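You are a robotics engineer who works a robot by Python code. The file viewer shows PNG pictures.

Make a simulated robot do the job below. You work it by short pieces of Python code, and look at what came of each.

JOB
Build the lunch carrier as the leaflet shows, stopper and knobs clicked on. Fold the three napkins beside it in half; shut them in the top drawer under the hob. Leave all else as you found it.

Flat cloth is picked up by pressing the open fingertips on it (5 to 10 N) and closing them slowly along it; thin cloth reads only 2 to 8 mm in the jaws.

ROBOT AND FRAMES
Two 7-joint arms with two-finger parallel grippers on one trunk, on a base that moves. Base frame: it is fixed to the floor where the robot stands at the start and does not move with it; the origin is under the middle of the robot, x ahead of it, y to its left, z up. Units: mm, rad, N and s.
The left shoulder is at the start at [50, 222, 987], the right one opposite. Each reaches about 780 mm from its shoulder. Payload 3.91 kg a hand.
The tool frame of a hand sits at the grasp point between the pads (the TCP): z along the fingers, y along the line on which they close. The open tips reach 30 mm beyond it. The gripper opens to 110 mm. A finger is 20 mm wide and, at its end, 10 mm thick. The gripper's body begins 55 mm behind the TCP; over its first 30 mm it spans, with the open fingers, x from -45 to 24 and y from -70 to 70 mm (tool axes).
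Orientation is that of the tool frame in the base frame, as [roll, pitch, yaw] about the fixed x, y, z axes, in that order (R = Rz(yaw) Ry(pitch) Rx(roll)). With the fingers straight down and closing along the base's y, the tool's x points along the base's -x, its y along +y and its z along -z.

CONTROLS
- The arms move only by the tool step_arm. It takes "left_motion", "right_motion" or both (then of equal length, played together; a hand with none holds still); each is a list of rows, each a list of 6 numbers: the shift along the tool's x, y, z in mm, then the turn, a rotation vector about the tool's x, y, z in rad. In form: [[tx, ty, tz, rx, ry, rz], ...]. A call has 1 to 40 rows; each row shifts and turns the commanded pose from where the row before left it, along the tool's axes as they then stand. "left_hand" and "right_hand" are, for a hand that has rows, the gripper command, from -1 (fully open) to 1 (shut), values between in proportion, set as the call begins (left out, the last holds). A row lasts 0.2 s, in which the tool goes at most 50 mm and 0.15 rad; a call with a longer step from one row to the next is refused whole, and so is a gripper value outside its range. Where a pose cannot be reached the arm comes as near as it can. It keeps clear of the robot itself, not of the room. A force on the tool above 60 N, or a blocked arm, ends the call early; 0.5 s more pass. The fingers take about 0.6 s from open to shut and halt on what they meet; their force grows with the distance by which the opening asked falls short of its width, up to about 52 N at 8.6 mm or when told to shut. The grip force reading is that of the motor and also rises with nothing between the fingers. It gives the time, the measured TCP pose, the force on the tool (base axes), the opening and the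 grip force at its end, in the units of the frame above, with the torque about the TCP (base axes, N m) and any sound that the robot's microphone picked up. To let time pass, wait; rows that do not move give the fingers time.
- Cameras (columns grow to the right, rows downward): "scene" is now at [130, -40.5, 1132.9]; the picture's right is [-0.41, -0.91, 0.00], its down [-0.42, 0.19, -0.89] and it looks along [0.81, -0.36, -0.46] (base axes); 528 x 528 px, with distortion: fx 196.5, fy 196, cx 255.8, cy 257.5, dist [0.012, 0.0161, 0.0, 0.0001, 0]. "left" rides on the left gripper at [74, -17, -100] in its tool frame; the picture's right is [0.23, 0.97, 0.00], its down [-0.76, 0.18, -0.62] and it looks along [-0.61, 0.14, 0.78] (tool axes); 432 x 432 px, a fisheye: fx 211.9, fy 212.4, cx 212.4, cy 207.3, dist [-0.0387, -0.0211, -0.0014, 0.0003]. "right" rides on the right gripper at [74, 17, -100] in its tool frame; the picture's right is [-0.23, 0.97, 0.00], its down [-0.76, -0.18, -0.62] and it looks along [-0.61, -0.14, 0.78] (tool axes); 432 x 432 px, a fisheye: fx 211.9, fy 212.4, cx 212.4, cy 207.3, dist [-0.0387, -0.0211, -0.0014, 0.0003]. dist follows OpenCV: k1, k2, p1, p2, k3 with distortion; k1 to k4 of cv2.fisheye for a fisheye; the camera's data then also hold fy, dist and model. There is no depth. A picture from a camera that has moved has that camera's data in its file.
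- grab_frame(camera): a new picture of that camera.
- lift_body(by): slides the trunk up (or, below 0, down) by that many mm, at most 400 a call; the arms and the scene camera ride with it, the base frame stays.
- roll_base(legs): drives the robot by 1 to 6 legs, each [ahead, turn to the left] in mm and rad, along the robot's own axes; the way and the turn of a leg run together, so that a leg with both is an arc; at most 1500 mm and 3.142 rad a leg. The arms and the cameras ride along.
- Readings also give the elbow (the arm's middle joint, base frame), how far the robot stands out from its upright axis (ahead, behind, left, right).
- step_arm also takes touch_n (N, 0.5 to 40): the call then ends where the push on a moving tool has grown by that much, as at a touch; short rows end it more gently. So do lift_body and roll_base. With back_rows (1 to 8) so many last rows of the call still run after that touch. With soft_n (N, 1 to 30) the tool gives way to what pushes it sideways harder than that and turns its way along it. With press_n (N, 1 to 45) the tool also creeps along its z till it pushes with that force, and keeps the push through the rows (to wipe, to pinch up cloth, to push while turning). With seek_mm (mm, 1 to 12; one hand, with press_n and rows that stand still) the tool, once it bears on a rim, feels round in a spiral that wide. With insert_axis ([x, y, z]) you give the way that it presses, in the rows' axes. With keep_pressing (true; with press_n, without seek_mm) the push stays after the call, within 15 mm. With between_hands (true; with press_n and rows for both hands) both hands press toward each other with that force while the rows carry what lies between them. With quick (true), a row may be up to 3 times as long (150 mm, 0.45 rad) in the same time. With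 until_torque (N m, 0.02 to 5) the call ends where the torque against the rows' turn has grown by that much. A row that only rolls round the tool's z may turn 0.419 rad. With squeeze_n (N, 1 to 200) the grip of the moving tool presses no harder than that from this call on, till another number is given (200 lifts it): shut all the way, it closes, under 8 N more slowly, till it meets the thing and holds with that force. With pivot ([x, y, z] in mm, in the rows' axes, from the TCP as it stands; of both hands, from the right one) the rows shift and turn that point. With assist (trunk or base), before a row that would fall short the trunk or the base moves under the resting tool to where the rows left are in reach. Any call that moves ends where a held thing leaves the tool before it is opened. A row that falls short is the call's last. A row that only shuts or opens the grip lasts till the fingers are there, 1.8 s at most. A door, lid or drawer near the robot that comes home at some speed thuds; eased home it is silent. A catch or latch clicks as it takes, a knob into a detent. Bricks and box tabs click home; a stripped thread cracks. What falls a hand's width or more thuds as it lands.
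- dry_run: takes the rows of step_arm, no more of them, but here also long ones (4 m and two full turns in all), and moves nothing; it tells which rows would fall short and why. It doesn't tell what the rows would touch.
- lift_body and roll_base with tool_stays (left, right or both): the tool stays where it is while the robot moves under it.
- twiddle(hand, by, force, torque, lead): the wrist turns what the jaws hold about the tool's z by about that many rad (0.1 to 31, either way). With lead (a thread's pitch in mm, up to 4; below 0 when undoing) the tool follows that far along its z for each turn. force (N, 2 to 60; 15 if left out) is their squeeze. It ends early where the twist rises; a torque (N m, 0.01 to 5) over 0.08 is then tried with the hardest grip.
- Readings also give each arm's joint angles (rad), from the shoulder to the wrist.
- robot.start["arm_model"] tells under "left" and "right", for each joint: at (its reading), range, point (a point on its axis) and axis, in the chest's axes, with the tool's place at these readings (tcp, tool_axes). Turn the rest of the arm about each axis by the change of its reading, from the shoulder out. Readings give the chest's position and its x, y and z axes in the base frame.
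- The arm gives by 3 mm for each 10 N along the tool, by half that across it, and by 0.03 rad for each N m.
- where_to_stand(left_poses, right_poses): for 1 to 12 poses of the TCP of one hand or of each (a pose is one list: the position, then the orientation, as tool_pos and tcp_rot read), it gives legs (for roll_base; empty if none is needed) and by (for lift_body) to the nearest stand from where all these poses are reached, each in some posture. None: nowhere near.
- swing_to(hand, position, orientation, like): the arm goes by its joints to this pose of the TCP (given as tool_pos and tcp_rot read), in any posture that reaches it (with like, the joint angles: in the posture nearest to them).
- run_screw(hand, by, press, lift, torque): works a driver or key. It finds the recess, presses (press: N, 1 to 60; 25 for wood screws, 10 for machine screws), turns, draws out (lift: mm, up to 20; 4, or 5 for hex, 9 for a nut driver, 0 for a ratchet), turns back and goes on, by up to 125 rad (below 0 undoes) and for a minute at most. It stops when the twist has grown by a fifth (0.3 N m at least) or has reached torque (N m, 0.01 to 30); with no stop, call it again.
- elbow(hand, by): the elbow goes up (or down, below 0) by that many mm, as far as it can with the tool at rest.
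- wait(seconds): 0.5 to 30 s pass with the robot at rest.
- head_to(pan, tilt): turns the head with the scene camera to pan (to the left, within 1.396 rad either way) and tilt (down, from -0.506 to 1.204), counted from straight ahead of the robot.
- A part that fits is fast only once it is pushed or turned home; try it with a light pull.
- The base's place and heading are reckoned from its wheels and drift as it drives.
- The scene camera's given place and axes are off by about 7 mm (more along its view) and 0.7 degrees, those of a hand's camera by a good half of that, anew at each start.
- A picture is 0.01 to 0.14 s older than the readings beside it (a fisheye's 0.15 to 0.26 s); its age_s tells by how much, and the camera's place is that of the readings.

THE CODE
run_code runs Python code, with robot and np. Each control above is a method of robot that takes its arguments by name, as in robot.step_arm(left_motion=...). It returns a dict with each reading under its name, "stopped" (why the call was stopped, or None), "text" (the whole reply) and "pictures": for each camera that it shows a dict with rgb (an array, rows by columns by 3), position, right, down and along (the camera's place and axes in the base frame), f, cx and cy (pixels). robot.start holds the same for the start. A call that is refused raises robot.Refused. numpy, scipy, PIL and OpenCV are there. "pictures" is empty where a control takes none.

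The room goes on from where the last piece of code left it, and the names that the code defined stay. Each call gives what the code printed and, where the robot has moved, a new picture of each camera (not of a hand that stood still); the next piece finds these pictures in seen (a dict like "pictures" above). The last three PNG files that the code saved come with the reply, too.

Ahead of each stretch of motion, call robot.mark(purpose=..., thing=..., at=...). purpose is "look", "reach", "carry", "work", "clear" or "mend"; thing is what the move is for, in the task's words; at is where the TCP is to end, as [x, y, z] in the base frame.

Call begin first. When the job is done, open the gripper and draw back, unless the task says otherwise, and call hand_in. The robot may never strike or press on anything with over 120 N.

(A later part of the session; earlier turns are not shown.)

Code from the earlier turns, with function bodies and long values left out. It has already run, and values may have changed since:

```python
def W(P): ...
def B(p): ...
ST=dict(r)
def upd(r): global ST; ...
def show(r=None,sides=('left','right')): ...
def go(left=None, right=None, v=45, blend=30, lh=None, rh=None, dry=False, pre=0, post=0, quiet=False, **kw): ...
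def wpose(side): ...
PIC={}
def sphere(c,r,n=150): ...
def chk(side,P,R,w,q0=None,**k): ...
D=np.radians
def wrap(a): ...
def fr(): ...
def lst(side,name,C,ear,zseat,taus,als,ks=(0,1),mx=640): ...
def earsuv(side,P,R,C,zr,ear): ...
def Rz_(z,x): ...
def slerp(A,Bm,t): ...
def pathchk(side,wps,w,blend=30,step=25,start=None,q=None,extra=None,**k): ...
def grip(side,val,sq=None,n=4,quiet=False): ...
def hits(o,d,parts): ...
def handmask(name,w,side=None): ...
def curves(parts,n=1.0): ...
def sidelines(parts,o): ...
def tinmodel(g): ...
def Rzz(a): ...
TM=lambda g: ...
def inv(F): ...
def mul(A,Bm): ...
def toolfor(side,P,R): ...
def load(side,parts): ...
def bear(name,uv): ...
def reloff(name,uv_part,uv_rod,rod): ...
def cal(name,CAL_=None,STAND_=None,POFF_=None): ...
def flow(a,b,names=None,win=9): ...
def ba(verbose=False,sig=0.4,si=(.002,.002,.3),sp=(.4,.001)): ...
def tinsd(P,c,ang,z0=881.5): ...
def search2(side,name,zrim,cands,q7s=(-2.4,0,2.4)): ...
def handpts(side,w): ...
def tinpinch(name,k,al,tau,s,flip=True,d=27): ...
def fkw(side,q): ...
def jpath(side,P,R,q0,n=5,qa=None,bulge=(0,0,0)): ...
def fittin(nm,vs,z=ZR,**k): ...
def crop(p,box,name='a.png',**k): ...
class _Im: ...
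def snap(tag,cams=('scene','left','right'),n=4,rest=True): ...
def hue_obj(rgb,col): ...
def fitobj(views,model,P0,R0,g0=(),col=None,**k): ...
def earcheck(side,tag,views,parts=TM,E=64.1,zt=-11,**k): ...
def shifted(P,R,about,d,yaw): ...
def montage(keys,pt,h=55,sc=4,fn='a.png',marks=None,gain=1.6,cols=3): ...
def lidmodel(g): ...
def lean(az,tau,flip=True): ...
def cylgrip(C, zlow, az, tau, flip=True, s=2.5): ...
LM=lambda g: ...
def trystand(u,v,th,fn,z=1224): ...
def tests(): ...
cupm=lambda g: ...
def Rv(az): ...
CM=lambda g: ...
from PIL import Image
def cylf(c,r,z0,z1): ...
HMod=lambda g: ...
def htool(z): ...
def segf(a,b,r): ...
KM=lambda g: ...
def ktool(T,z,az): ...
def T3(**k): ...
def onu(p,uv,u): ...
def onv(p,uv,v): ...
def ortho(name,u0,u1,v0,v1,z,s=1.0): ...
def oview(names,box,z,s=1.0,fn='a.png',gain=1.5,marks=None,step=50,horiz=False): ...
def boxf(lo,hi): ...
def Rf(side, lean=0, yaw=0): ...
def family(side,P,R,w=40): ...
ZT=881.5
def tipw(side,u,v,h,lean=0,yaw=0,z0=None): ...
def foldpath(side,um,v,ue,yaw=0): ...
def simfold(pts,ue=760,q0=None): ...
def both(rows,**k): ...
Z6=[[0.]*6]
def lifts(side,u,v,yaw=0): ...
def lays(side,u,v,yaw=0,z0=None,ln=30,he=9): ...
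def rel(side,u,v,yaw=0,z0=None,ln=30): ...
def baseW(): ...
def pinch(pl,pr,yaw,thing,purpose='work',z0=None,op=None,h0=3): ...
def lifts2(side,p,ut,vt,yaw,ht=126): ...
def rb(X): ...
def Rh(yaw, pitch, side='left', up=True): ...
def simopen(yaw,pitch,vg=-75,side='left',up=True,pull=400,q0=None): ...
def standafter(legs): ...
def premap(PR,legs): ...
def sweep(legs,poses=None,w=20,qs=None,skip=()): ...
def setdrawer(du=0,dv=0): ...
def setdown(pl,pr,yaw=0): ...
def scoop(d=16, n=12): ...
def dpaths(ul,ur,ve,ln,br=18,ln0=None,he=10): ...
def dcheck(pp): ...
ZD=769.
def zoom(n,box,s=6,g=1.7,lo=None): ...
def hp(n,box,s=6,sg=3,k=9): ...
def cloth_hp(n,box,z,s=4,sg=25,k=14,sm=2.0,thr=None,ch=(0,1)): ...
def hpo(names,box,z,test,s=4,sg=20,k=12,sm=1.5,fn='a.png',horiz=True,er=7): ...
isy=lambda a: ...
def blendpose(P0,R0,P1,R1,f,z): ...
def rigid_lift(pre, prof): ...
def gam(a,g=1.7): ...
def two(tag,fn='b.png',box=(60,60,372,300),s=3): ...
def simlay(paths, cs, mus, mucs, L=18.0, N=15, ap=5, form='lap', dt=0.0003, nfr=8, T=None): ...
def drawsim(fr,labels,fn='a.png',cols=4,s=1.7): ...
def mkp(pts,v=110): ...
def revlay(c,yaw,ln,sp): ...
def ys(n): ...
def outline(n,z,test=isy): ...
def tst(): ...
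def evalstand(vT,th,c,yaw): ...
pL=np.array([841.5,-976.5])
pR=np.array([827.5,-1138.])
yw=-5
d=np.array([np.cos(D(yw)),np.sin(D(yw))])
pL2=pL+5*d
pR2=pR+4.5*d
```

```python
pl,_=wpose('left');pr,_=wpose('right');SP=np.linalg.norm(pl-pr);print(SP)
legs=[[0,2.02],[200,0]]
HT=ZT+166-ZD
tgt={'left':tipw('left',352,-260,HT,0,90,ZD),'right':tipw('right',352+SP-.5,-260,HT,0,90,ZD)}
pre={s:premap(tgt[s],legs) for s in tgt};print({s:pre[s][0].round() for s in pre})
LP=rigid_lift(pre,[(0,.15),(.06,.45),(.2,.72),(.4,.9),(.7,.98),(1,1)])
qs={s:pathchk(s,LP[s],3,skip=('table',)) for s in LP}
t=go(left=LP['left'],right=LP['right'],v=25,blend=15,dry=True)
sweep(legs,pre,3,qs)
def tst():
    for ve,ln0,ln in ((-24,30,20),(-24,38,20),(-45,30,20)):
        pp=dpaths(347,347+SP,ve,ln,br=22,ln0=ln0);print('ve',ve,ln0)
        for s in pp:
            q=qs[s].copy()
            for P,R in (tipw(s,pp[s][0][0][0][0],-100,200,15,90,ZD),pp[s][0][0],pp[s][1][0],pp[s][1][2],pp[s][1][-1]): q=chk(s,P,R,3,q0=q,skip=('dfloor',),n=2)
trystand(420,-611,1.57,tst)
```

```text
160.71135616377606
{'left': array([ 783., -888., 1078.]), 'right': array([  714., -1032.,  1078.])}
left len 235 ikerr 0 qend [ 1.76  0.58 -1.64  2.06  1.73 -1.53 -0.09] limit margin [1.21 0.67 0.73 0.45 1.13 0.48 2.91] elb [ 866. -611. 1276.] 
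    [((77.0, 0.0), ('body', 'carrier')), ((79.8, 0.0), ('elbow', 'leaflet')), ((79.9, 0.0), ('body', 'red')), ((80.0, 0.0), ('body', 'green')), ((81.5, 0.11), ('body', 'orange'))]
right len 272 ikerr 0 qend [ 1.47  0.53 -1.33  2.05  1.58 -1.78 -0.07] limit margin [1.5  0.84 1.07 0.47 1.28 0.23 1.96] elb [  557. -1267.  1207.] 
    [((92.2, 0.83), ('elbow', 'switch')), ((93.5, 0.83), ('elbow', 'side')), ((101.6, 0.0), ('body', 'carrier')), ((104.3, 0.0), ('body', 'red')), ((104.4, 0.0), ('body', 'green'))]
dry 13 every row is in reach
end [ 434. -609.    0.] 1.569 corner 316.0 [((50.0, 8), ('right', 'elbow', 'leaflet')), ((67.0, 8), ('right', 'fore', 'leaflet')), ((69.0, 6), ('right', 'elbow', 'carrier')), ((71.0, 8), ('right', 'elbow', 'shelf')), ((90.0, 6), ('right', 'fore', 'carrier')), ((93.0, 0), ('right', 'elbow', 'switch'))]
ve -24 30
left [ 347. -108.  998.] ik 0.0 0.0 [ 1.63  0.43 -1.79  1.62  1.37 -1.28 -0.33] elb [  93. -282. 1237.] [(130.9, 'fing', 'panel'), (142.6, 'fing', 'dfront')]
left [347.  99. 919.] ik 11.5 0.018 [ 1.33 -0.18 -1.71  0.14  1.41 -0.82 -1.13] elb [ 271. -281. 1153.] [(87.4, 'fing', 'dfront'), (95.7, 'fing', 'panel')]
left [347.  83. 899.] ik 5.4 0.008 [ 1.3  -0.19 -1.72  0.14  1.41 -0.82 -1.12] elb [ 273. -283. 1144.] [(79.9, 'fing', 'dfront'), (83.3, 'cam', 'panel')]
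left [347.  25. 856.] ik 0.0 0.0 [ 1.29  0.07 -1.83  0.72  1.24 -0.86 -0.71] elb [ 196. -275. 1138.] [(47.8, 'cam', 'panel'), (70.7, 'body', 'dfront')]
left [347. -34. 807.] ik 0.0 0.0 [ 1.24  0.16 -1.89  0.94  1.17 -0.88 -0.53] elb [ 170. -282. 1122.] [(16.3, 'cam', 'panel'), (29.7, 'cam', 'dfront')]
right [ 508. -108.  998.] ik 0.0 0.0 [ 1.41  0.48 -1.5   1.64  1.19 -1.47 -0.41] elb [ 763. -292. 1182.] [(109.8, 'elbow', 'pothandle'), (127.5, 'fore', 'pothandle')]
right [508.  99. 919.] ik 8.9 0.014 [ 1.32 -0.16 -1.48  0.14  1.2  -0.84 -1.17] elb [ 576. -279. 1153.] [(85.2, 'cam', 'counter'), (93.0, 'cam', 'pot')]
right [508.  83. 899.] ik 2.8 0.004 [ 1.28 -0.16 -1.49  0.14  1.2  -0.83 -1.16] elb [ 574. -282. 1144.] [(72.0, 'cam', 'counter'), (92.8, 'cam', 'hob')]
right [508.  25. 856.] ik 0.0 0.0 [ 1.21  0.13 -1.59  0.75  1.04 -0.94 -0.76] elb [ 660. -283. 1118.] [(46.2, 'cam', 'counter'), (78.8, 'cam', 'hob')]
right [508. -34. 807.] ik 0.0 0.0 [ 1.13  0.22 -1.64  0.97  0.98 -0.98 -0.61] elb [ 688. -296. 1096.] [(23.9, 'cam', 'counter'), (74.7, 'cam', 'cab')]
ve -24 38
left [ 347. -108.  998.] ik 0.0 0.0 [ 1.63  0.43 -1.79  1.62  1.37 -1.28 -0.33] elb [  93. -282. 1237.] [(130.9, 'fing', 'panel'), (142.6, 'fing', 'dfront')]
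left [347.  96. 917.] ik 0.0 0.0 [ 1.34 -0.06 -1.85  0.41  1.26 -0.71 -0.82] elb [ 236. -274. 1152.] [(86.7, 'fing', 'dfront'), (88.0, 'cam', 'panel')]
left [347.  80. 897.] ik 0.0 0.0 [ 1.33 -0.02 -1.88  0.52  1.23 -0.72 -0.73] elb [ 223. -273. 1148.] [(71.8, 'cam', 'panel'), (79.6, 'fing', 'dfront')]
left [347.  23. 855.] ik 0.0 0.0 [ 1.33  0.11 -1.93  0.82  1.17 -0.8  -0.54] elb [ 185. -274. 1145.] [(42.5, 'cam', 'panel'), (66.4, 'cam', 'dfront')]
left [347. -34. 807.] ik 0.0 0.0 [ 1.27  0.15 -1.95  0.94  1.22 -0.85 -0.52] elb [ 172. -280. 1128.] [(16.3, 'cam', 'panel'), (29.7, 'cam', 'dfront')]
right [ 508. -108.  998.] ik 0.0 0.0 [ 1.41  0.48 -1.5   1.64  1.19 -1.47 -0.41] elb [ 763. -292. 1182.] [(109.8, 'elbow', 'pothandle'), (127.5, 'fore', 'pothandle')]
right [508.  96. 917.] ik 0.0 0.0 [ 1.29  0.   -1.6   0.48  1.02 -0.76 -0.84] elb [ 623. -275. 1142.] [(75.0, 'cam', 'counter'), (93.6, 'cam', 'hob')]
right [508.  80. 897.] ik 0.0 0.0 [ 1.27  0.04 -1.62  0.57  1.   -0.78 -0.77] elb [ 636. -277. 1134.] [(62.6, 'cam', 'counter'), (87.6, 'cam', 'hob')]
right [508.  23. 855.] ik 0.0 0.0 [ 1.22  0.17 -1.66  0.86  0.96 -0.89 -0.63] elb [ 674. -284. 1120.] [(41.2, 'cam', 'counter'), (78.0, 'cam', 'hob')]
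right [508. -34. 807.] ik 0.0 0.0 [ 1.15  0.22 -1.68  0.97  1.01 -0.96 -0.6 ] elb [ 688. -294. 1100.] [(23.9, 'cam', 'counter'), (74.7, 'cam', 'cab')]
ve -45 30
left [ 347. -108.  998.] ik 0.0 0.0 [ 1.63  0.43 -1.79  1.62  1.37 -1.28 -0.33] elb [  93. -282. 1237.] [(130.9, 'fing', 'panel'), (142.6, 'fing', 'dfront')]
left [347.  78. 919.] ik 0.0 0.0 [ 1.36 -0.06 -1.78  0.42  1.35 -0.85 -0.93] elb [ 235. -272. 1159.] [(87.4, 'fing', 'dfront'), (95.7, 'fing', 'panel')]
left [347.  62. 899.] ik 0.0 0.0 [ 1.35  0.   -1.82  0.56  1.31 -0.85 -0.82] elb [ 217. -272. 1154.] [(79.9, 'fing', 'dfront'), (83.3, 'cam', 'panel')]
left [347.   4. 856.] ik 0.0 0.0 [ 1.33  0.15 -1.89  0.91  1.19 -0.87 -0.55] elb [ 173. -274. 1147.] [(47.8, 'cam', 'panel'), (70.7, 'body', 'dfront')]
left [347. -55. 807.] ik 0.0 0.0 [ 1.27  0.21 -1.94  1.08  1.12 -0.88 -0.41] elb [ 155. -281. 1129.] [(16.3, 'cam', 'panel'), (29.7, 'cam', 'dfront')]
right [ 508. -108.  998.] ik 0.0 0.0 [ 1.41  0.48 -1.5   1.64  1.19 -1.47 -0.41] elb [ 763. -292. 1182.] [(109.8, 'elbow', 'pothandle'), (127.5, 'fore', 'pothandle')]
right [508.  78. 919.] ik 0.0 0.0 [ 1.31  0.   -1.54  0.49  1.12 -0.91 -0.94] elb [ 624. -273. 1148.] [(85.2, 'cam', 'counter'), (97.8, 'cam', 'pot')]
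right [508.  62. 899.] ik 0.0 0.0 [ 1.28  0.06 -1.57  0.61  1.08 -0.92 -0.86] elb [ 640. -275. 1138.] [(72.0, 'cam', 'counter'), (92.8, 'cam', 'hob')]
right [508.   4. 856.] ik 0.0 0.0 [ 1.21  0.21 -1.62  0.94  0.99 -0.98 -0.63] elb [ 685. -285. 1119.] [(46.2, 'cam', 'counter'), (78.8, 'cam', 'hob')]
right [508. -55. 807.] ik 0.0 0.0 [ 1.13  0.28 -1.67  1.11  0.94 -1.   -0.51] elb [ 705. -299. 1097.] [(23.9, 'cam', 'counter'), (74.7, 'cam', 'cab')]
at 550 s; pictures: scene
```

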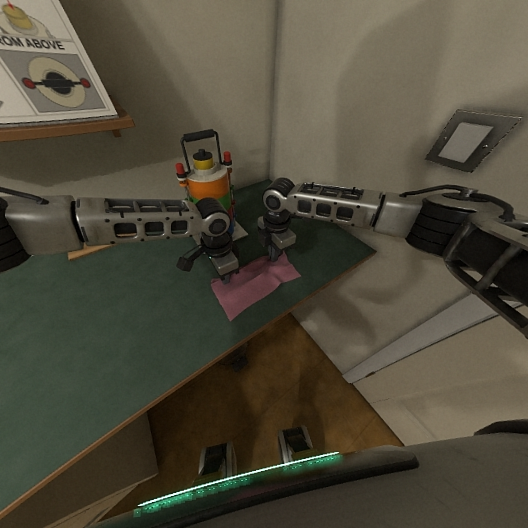

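```python
assert 'every row' in t
robot.mark(purpose='carry',thing='pink napkin',at=list(B([358,-34,ZD+40])))
go(left=LP['left'],right=LP['right'],v=22,blend=15,lh=1,rh=1,squeeze_n=25)
upd(robot.wait(seconds=.5));snap('131',n=8,rest=False)
Image.fromarray(np.hstack([zoom('L131',(180,70,260,175),8),zoom('R131',(170,70,250,175),8)])).save('b.png')
crop(PIC['S131'],(130,230,330,370),'a.png',gain=1.6,scale=5)
```

```text
t 553.4 stopped: None | base [72.8, -915.2, -0.863] chest [70.7, -913.8, 1228.7] out [410.0, 290.0, 420.0, 420.0]
  left W [ 782.9 -888.5 1074.3] z [-0.001  0.014 -1.   ] y [ 0.901 -0.434 -0.007] F [1.8 0.2 1.5] T [-0.15  0.08 -0.04] w 2.0 g 25.2 elb [ 868. -615. 1275.] q [1.754, 0.571, -1.642, 2.059, 1.726, -1.536, -0.084]
  right W [  713.6 -1032.6  1072.4] z [-0.002  0.003 -1.   ] y [-0.898  0.44   0.004] F [ 0.3 -2.5 -1.9] T [ 0.31 -0.09  0.12] w 2.0 g 24.8 elb [  555. -1270.  1219.] q [1.522, 0.546, -1.4, 2.053, 1.604, -1.717, -0.065]
  >> left joints allow a turn about the tool's z of: [2.793, -3.142]
  >> right joints allow a turn about the tool's z of: [2.967, -2.793]
at 554 s; pictures: scene, right, left, b.png, a.png
```

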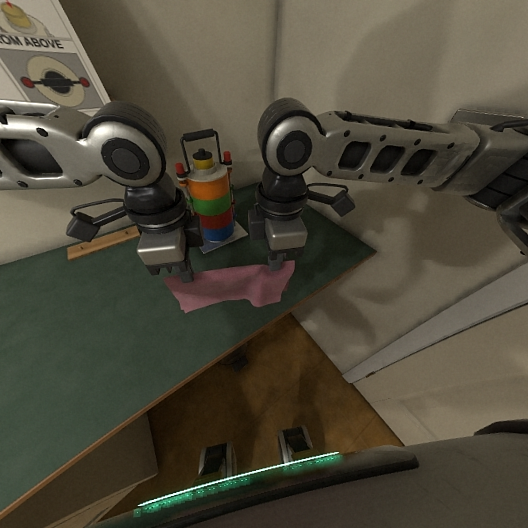

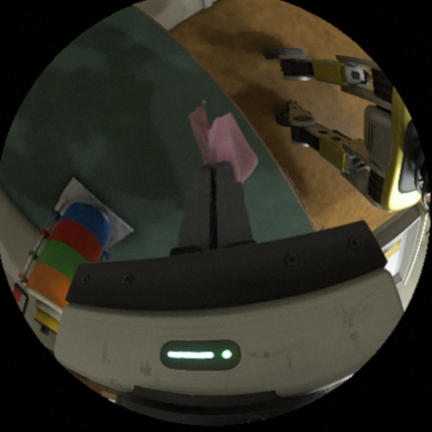

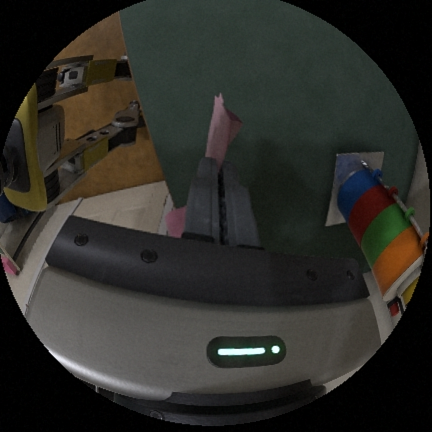

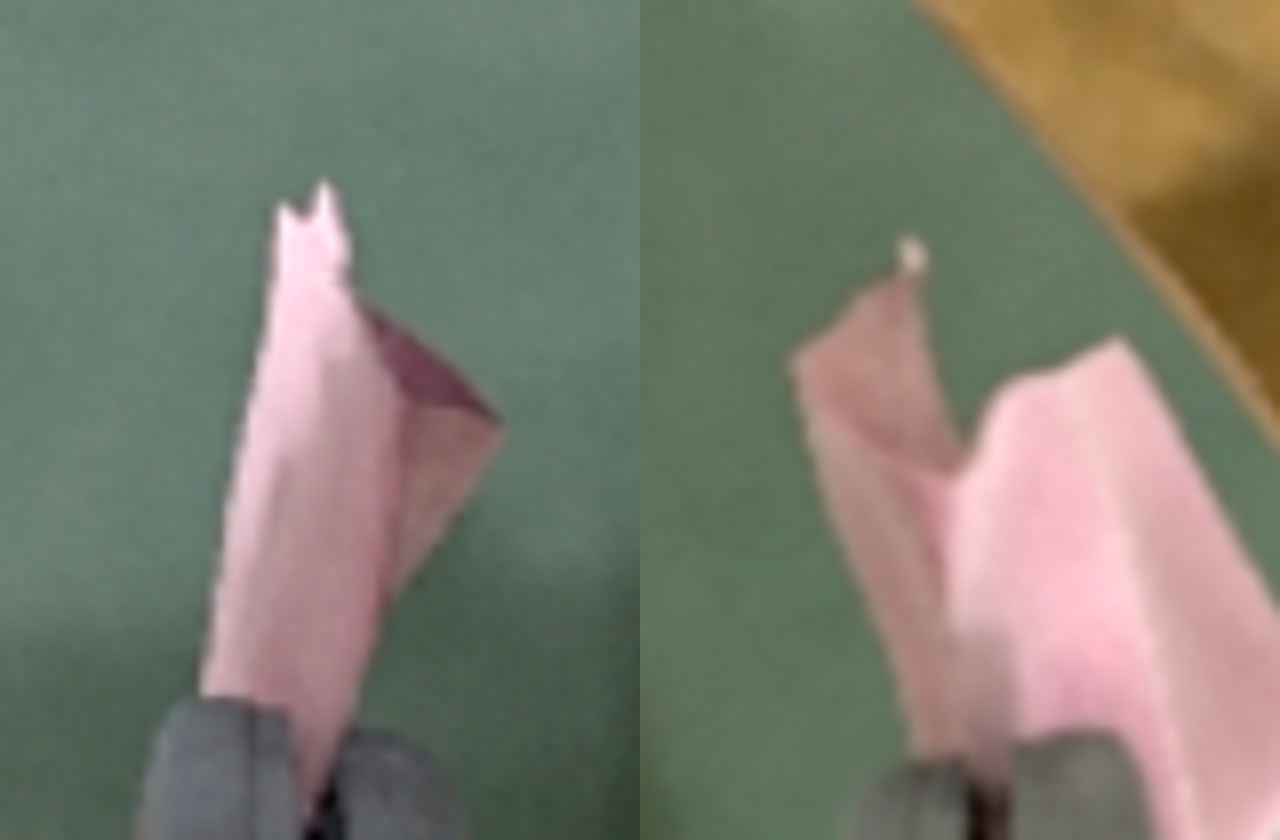

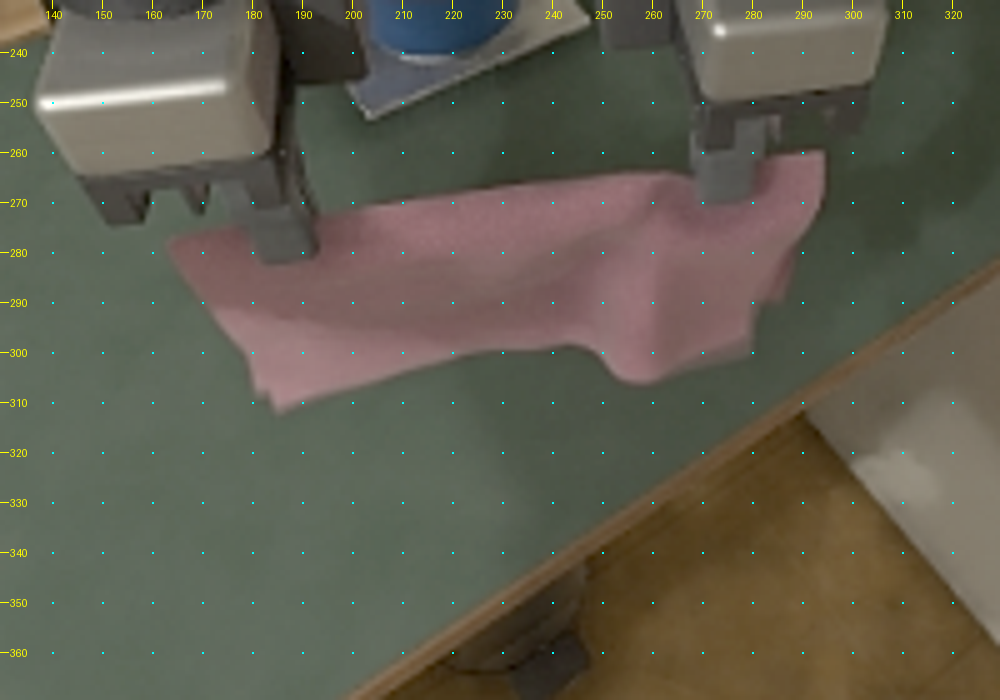

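```python
for s,c,lst in (('left','L131',[('near',(215.4,95.4),(184.8,312)),('far',(220.6,92.5),(181,308)),('apex',(230,121),(163,277.7))]),('right','R131',[('near',(229.75,112.1),(279.8,300)),('far',(203.75,99.4),(285.5,290)),('flute',(258,160),(257,306)),('apex',(189,115),(294.3,259.6))])):
    P,R=wpose(s);tip=P+30*R[:,2]
    for nm,a,b in lst:
        X=T3(**{c:a,'S131':b});print(s,nm,X[1],'tool',((X[0]-tip)@R).round(1))
Image.fromarray(zoom('R131',(170,85,280,215),9)).save('a.png')
```

```text
left near [0.3, 0.2] tool [ 35.   -5.7 116.1]
left far [0.9, 0.5] tool [ 40.9  -1.3 104.5]
left apex [0.4, 0.1] tool [40.2 -0.5 -9.9]
right near [0.4, 0.2] tool [ 18.2  20.5 100.4]
right far [0.7, 0.3] tool [ 38.2  -3.5 101.8]
right flute [1.4, 0.8] tool [-36.2  39.1  78.4]
right apex [2.7, 0.9] tool [45.7 -6.6 -2.6]
at 554 s; pictures: a.png
```

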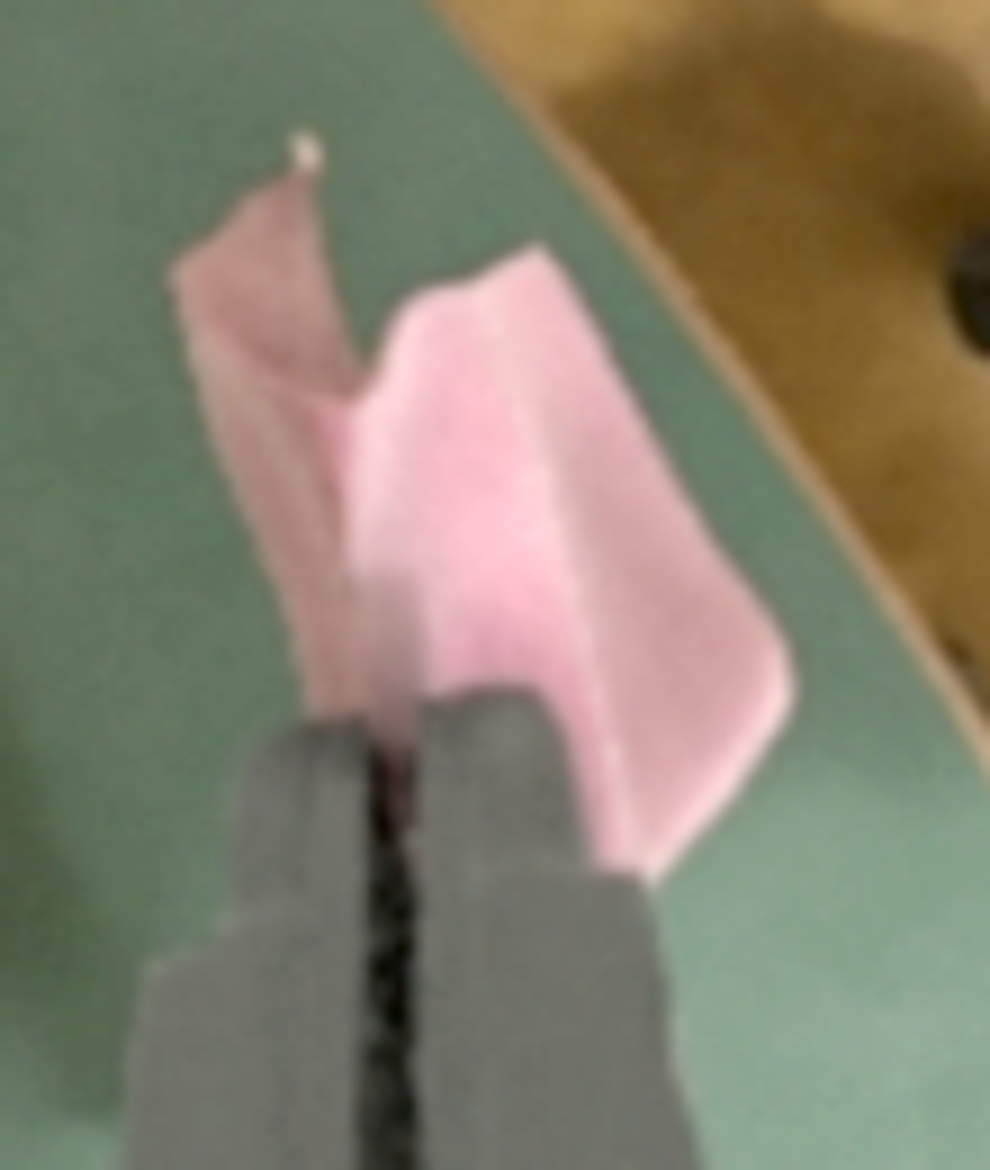

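```python
legs=[[0,2.01],[198,0]]
sweep(legs,w=3)
r=upd(robot.roll_base(legs=legs));show(r);print(baseW())
upd(robot.wait(seconds=.5));snap('132',n=6,rest=False)
oview(['S132','L132'],(170,300,-420,0),876,2,'a.png',gain=1.3,horiz=True,step=25)
oview(['S132','L132','R132'],(200,680,-420,160),ZD+1,1.1,'b.png',gain=1.2,horiz=True)
oview(['S132','R132'],(580,720,-420,0),910,2,'c.png',gain=1.3,horiz=True,step=25)
```

```text
end [ 436. -611.    0.] 1.559 corner 315.0 [((49.0, 8), ('right', 'elbow', 'leaflet')), ((67.0, 8), ('right', 'elbow', 'shelf')), ((71.0, 8), ('right', 'fore', 'leaflet')), ((72.0, 6), ('right', 'elbow', 'carrier')), ((90.0, 8), ('right', 'fore', 'shelf')), ((91.0, 0), ('right', 'elbow', 'switch'))]
t 560.5 stopped: None | base [158.8, -736.3, 1.102] chest [159.9, -735.3, 1228.5] out [410.0, 290.0, 420.0, 420.0]
  left W [ 376.3 -254.6 1074. ] z [-0.012 -0.01  -1.   ] y [ 0.048  0.999 -0.011] F [-1.   0.3  0.5] T [ 0.02 -0.32  0.01] w 2.0 g 24.7 elb [  91. -285. 1275.] q [1.754, 0.572, -1.641, 2.059, 1.728, -1.538, -0.086]
  right W [ 536.9 -261.9 1071.9] z [-0.004 -0.01  -1.   ] y [-0.056 -0.998  0.011] F [ 1.6  1.4 -1.5] T [-0.14  0.15 -0.01] w 2.0 g 25.1 elb [ 817. -317. 1219.] q [1.522, 0.546, -1.398, 2.047, 1.609, -1.719, -0.068]
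(array([ 440.358, -611.097,    0.   ]), 1.514)
at 562 s; pictures: scene, right, left, a.png, b.png, c.png
```

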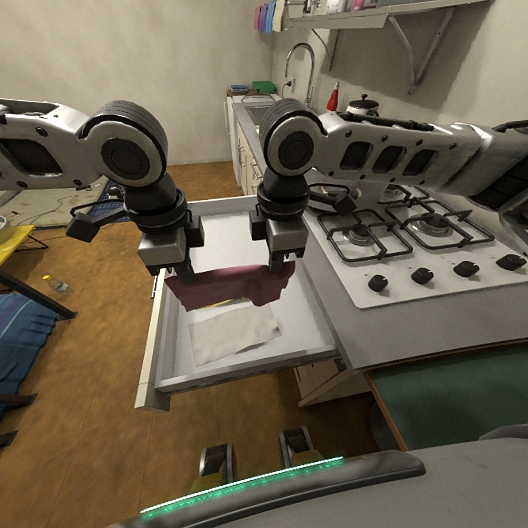

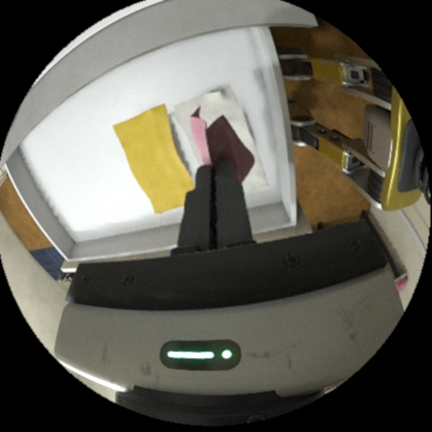

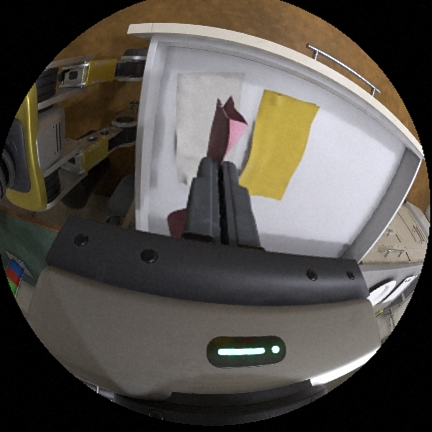

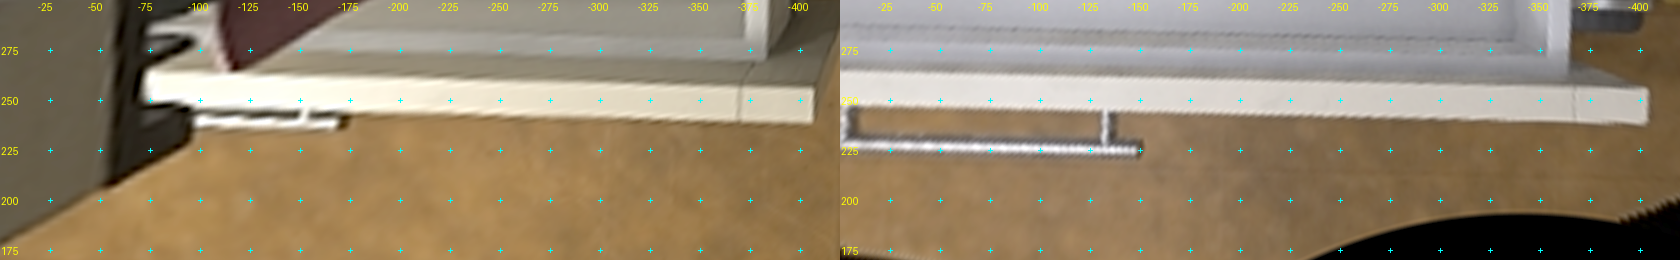

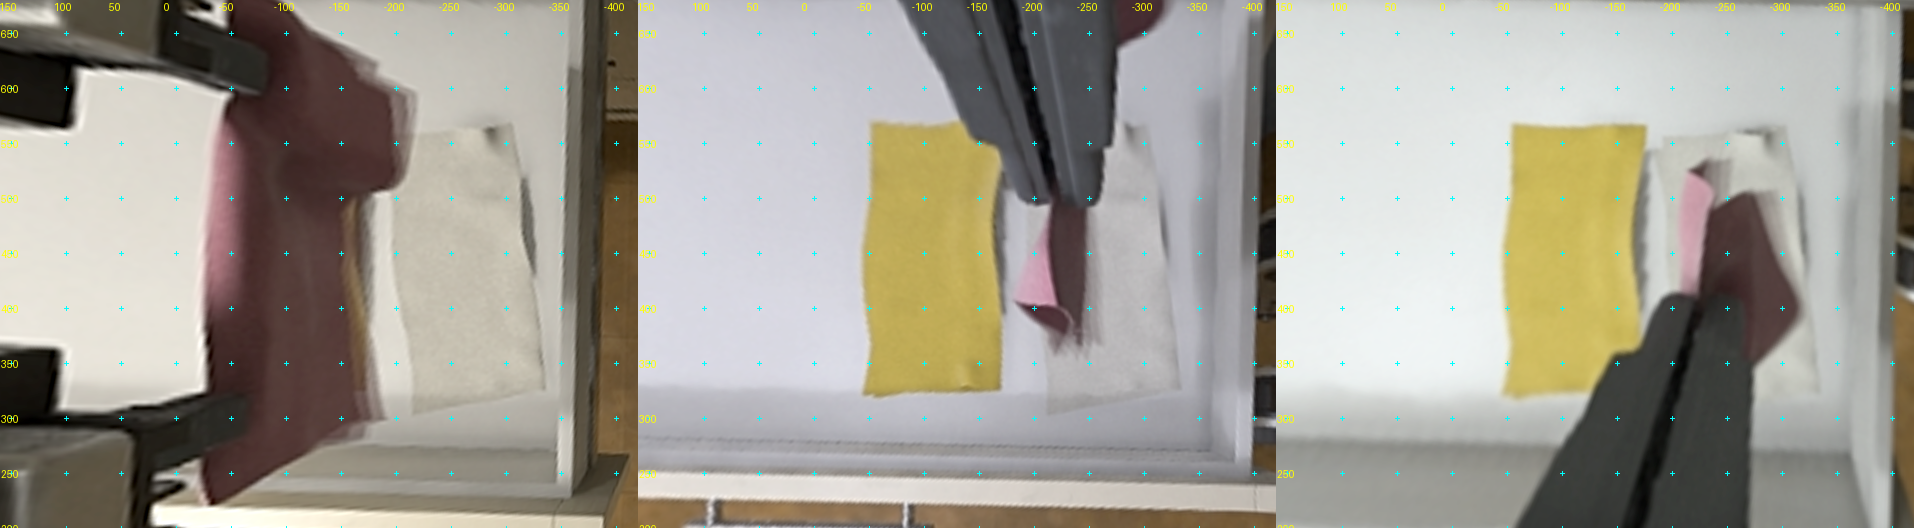

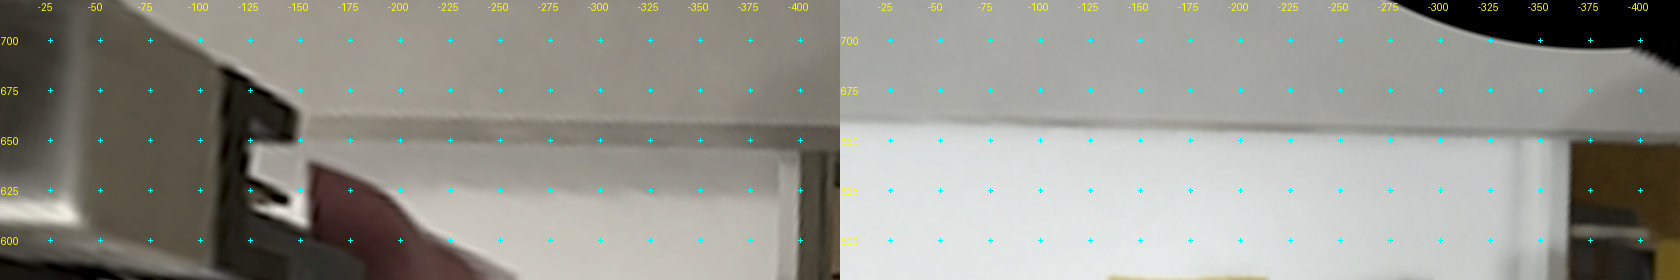

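```python
def strip(ul,sp,prof,yaw=89):
    n=np.array([np.cos(D(yaw)),np.sin(D(yaw))]);r_=np.array([n[1],-n[0]])
    return {s:[tipw(s,*(np.array([ul,0])+k*sp*r_+n*v),h,l,yaw,ZD) for v,h,l in prof] for s,k in (('left',0),('right',1))}
prof=[(-60,215,20),(70,150,38),(122,128,44),(102,108,42),(74,92,38),(44,76,34),(12,56,29),(-18,32,24),(-38,14,20),(-48,10,20)]
sv=list(ST['chest position']);ST['chest position']=list(B(W(sv)-[19,0,0]))
pc=strip(347,SP-.5,prof,90)
for s in pc:
    P,R=wpose(s);pathchk(s,pc[s],3,step=10,blend=10,skip=('dfloor',),start=(P-[19,0,0],R))
ST['chest position']=sv
pp=strip(367,SP-.5,prof)
t=go(left=pp['left'],right=pp['right'],dry=True,v=22,blend=4)
```

```text
left len 595 ikerr 0 qend [ 1.24  0.3  -1.9   1.15  1.06 -0.9  -0.36] limit margin [1.21 0.52 0.66 0.45 1.14 0.47 2.52] elb [ 148. -275. 1129.] 
    [((16.3, 1.0), ('cam', 'panel')), ((29.7, 1.0), ('cam', 'dfront')), ((63.0, 0.96), ('body', 'dfront')), ((71.3, 1.0), ('body', 'panel')), ((77.0, 0.79), ('fing', 'dfront'))]
right len 601 ikerr 0 qend [ 1.12  0.18 -1.67  1.01  0.95 -0.98 -0.57] limit margin [1.44 0.26 0.9  0.27 1.25 0.29 2.15] elb [ 695. -312. 1097.] 
    [((24.4, 1.0), ('cam', 'counter')), ((75.1, 1.0), ('cam', 'cab')), ((78.1, 0.9), ('cam', 'hob')), ((86.9, 1.0), ('elbow', 'hob')), ((98.6, 0.92), ('elbow', 'pothandle'))]
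Traceback (most recent call last):
  File "code247", line 11, in <module>
    t=go(left=pp['left'],right=pp['right'],dry=True,v=22,blend=4)
  File "code6", line 59, in go
    n=max(len(mkrows(s,w,v,blend)) for s,w in d.items())
  File "code6", line 59, in <genexpr>
    n=max(len(mkrows(s,w,v,blend)) for s,w in d.items())
              ~~~~~~^^^^^^^^^^^^^
  File "code6", line 48, in mkrows
    s=prof(len(pts)-1,v,n)*(len(pts)-1)
      ~~~~^^^^^^^^^^^^^^^^
TypeError: 'list' object is not callable
at 562 s; pictures: none, as the robot has not moved
```

```python
import linecache,ast
PRF=prof
src=''.join(linecache.getlines('code6'))
for nd in ast.parse(src).body:
    if isinstance(nd,ast.FunctionDef) and nd.name=='prof':
        code=ast.get_source_segment(src,nd);print(code);exec(code,globals())
# was prof redefined in a later piece?
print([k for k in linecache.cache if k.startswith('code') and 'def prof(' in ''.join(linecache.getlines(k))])
t=go(left=pp['left'],right=pp['right'],dry=True,v=22,blend=4)
```

```text
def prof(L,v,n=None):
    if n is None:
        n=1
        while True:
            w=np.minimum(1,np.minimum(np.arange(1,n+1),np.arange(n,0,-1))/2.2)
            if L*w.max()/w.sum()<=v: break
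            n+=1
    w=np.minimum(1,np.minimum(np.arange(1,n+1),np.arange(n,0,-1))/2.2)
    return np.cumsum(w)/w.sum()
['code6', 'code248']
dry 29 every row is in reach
at 564 s; pictures: scene
```

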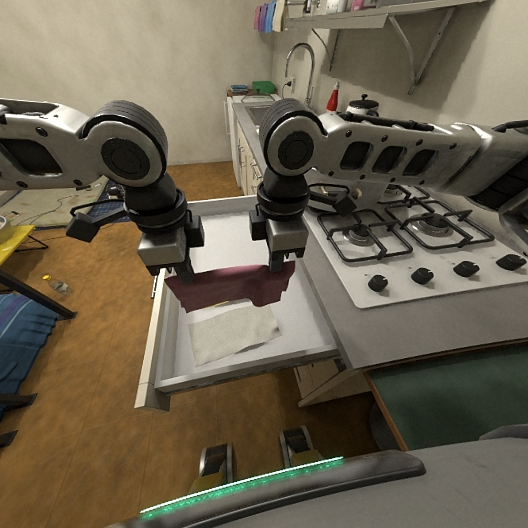

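```python
robot.mark(purpose='carry',thing='pink napkin',at=list(B(pp['left'][-1][0])))
go(left=pp['left'][:3],right=pp['right'][:3],v=26,blend=25,post=3,quiet=True)
go(left=pp['left'][3:7],right=pp['right'][3:7],v=14,blend=8)
snap('133',n=5,rest=False)
oview(['S133','L133','R133'],(280,640,-120,180),ZD+1,2,'a.png',gain=1.4,horiz=True)
two('133',box=(20,60,412,330),s=2)
```

```text
t 570.9 stopped: None | base [158.8, -736.3, 1.102] chest [159.0, -737.2, 1221.7] out [640.0, 290.0, 360.0, 320.0]
  left W [367.6  -2.7 852.4] z [ 0.003  0.488 -0.873] y [0.016 0.873 0.488] F [-0.3  1.1  0.9] T [-0.05 -0.02 -0.11] w 2.0 g 24.7 elb [ 170. -267. 1141.] q [1.311, 0.288, -1.866, 1.11, 0.972, -0.881, -0.37]
  right W [528.3  -5.  851.1] z [ 0.008  0.482 -0.876] y [-0.015 -0.876 -0.482] F [ 0.6  1.7 -1.3] T [-0.06  0.06  0.21] w 2.0 g 24.8 elb [ 709. -300. 1111.] q [1.194, 0.162, -1.639, 0.963, 0.881, -0.948, -0.548]
  >> left joints allow a turn about the tool's z of: [2.793, -4.363]
  >> right joints allow a turn about the tool's z of: [4.363, -2.618]
at 571 s; pictures: scene, right, left, a.png, b.png
```

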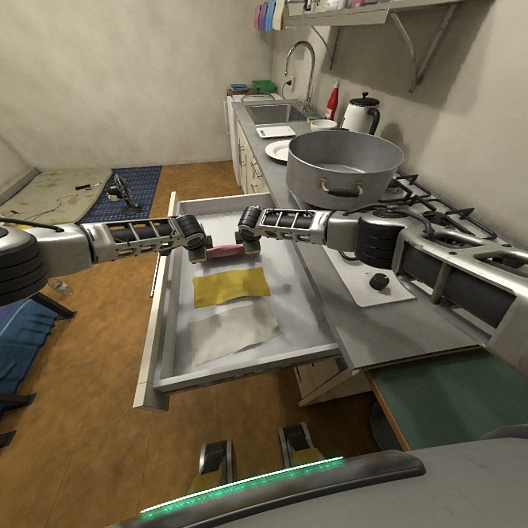

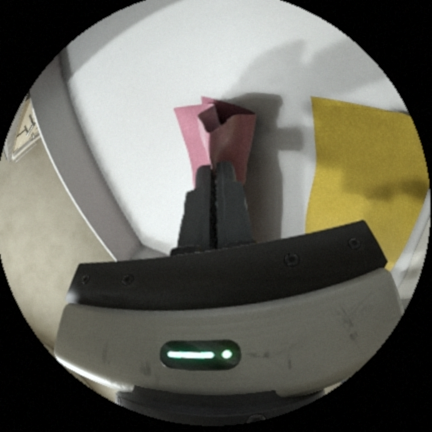

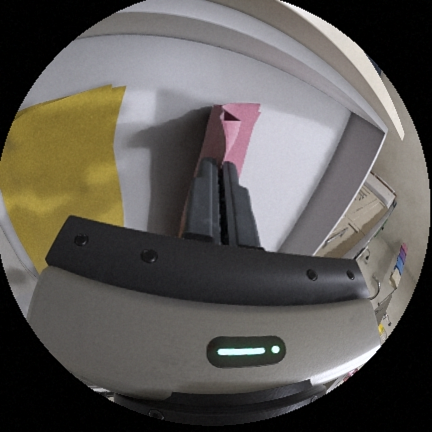

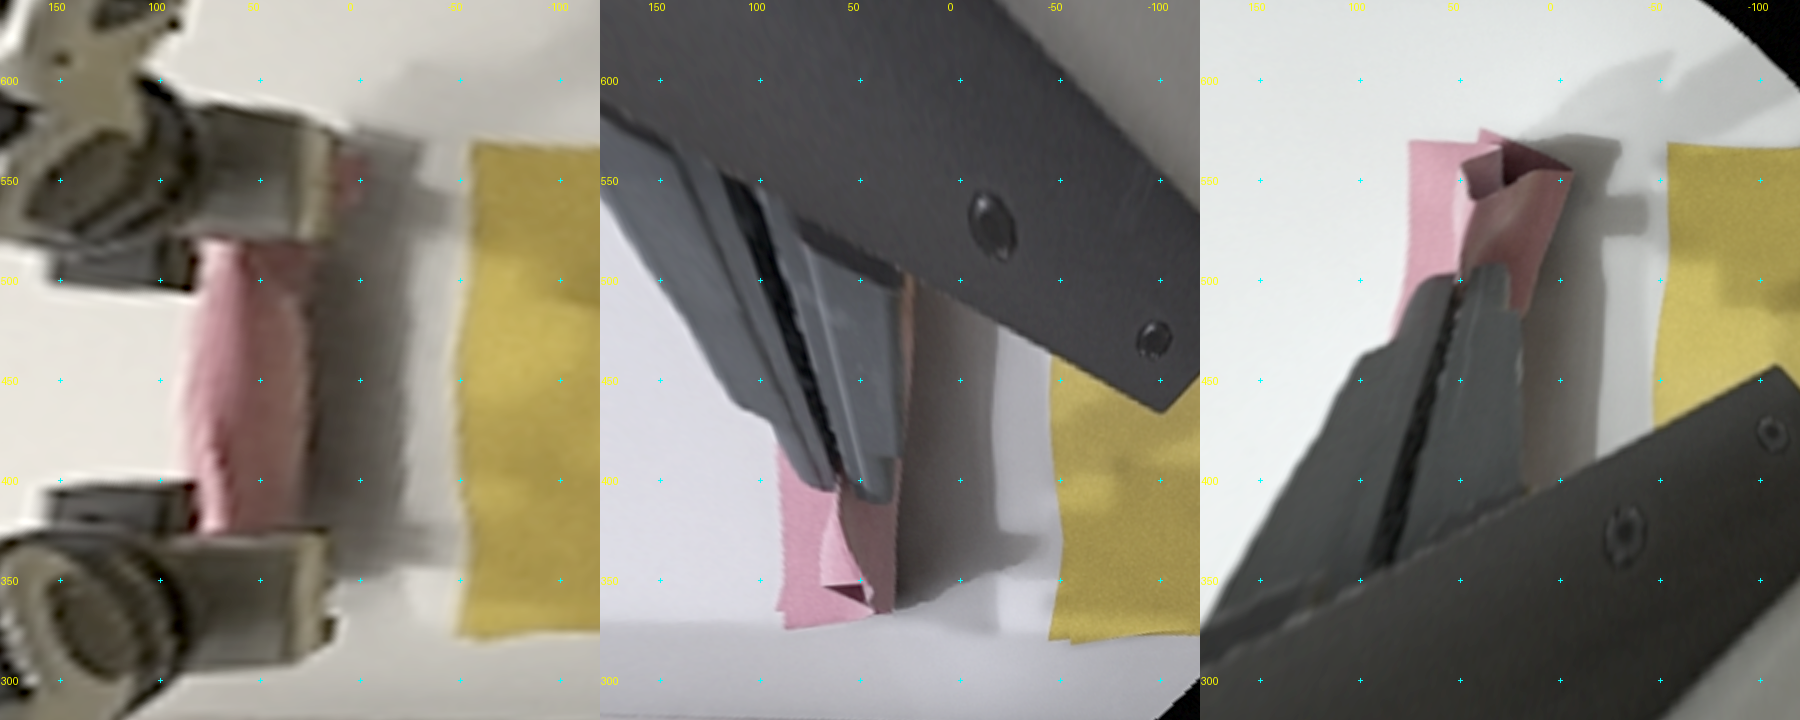

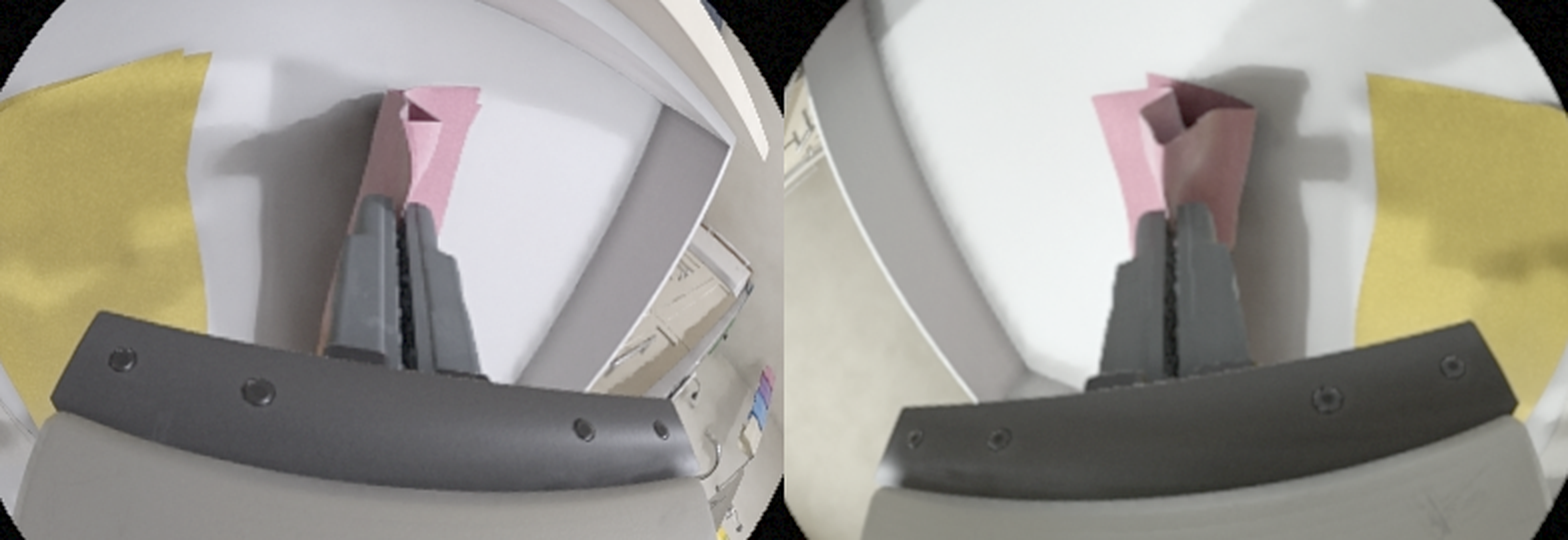

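```python
p2=strip(367,SP-.5,[(-22,57,26)])
go(left=p2['left'],right=p2['right'],v=10)
snap('134',n=5)
oview(['S134','L134','R134'],(280,640,-120,180),ZD+1,2,'a.png',gain=1.4,horiz=True)
two('134',box=(20,60,412,330),s=2)
```

```text
t 572.3 stopped: None | base [158.8, -736.3, 1.102] chest [159.0, -737.3, 1221.7] out [600.0, 290.0, 380.0, 340.0]
  left W [366.3 -35.1 853.2] z [ 0.008  0.436 -0.9  ] y [0.016 0.9   0.436] F [0.6 3.9 0.2] T [-0.36  0.17 -0.08] w 2.0 g 25.0 elb [ 152. -270. 1145.] q [1.321, 0.354, -1.861, 1.265, 0.974, -0.948, -0.321]
  right W [526.4 -38.8 853.1] z [ 0.005  0.443 -0.897] y [-0.017 -0.897 -0.443] F [0.1 3.4 0.1] T [-0.3   0.09  0.04] w 2.0 g 25.6 elb [ 731. -305. 1111.] q [1.189, 0.241, -1.641, 1.157, 0.859, -1.035, -0.461]
  >> left joints allow a turn about the tool's z of: [2.793, -4.538]
  >> right joints allow a turn about the tool's z of: [4.363, -2.793]
at 573 s; pictures: scene, right, left, a.png, b.png
```

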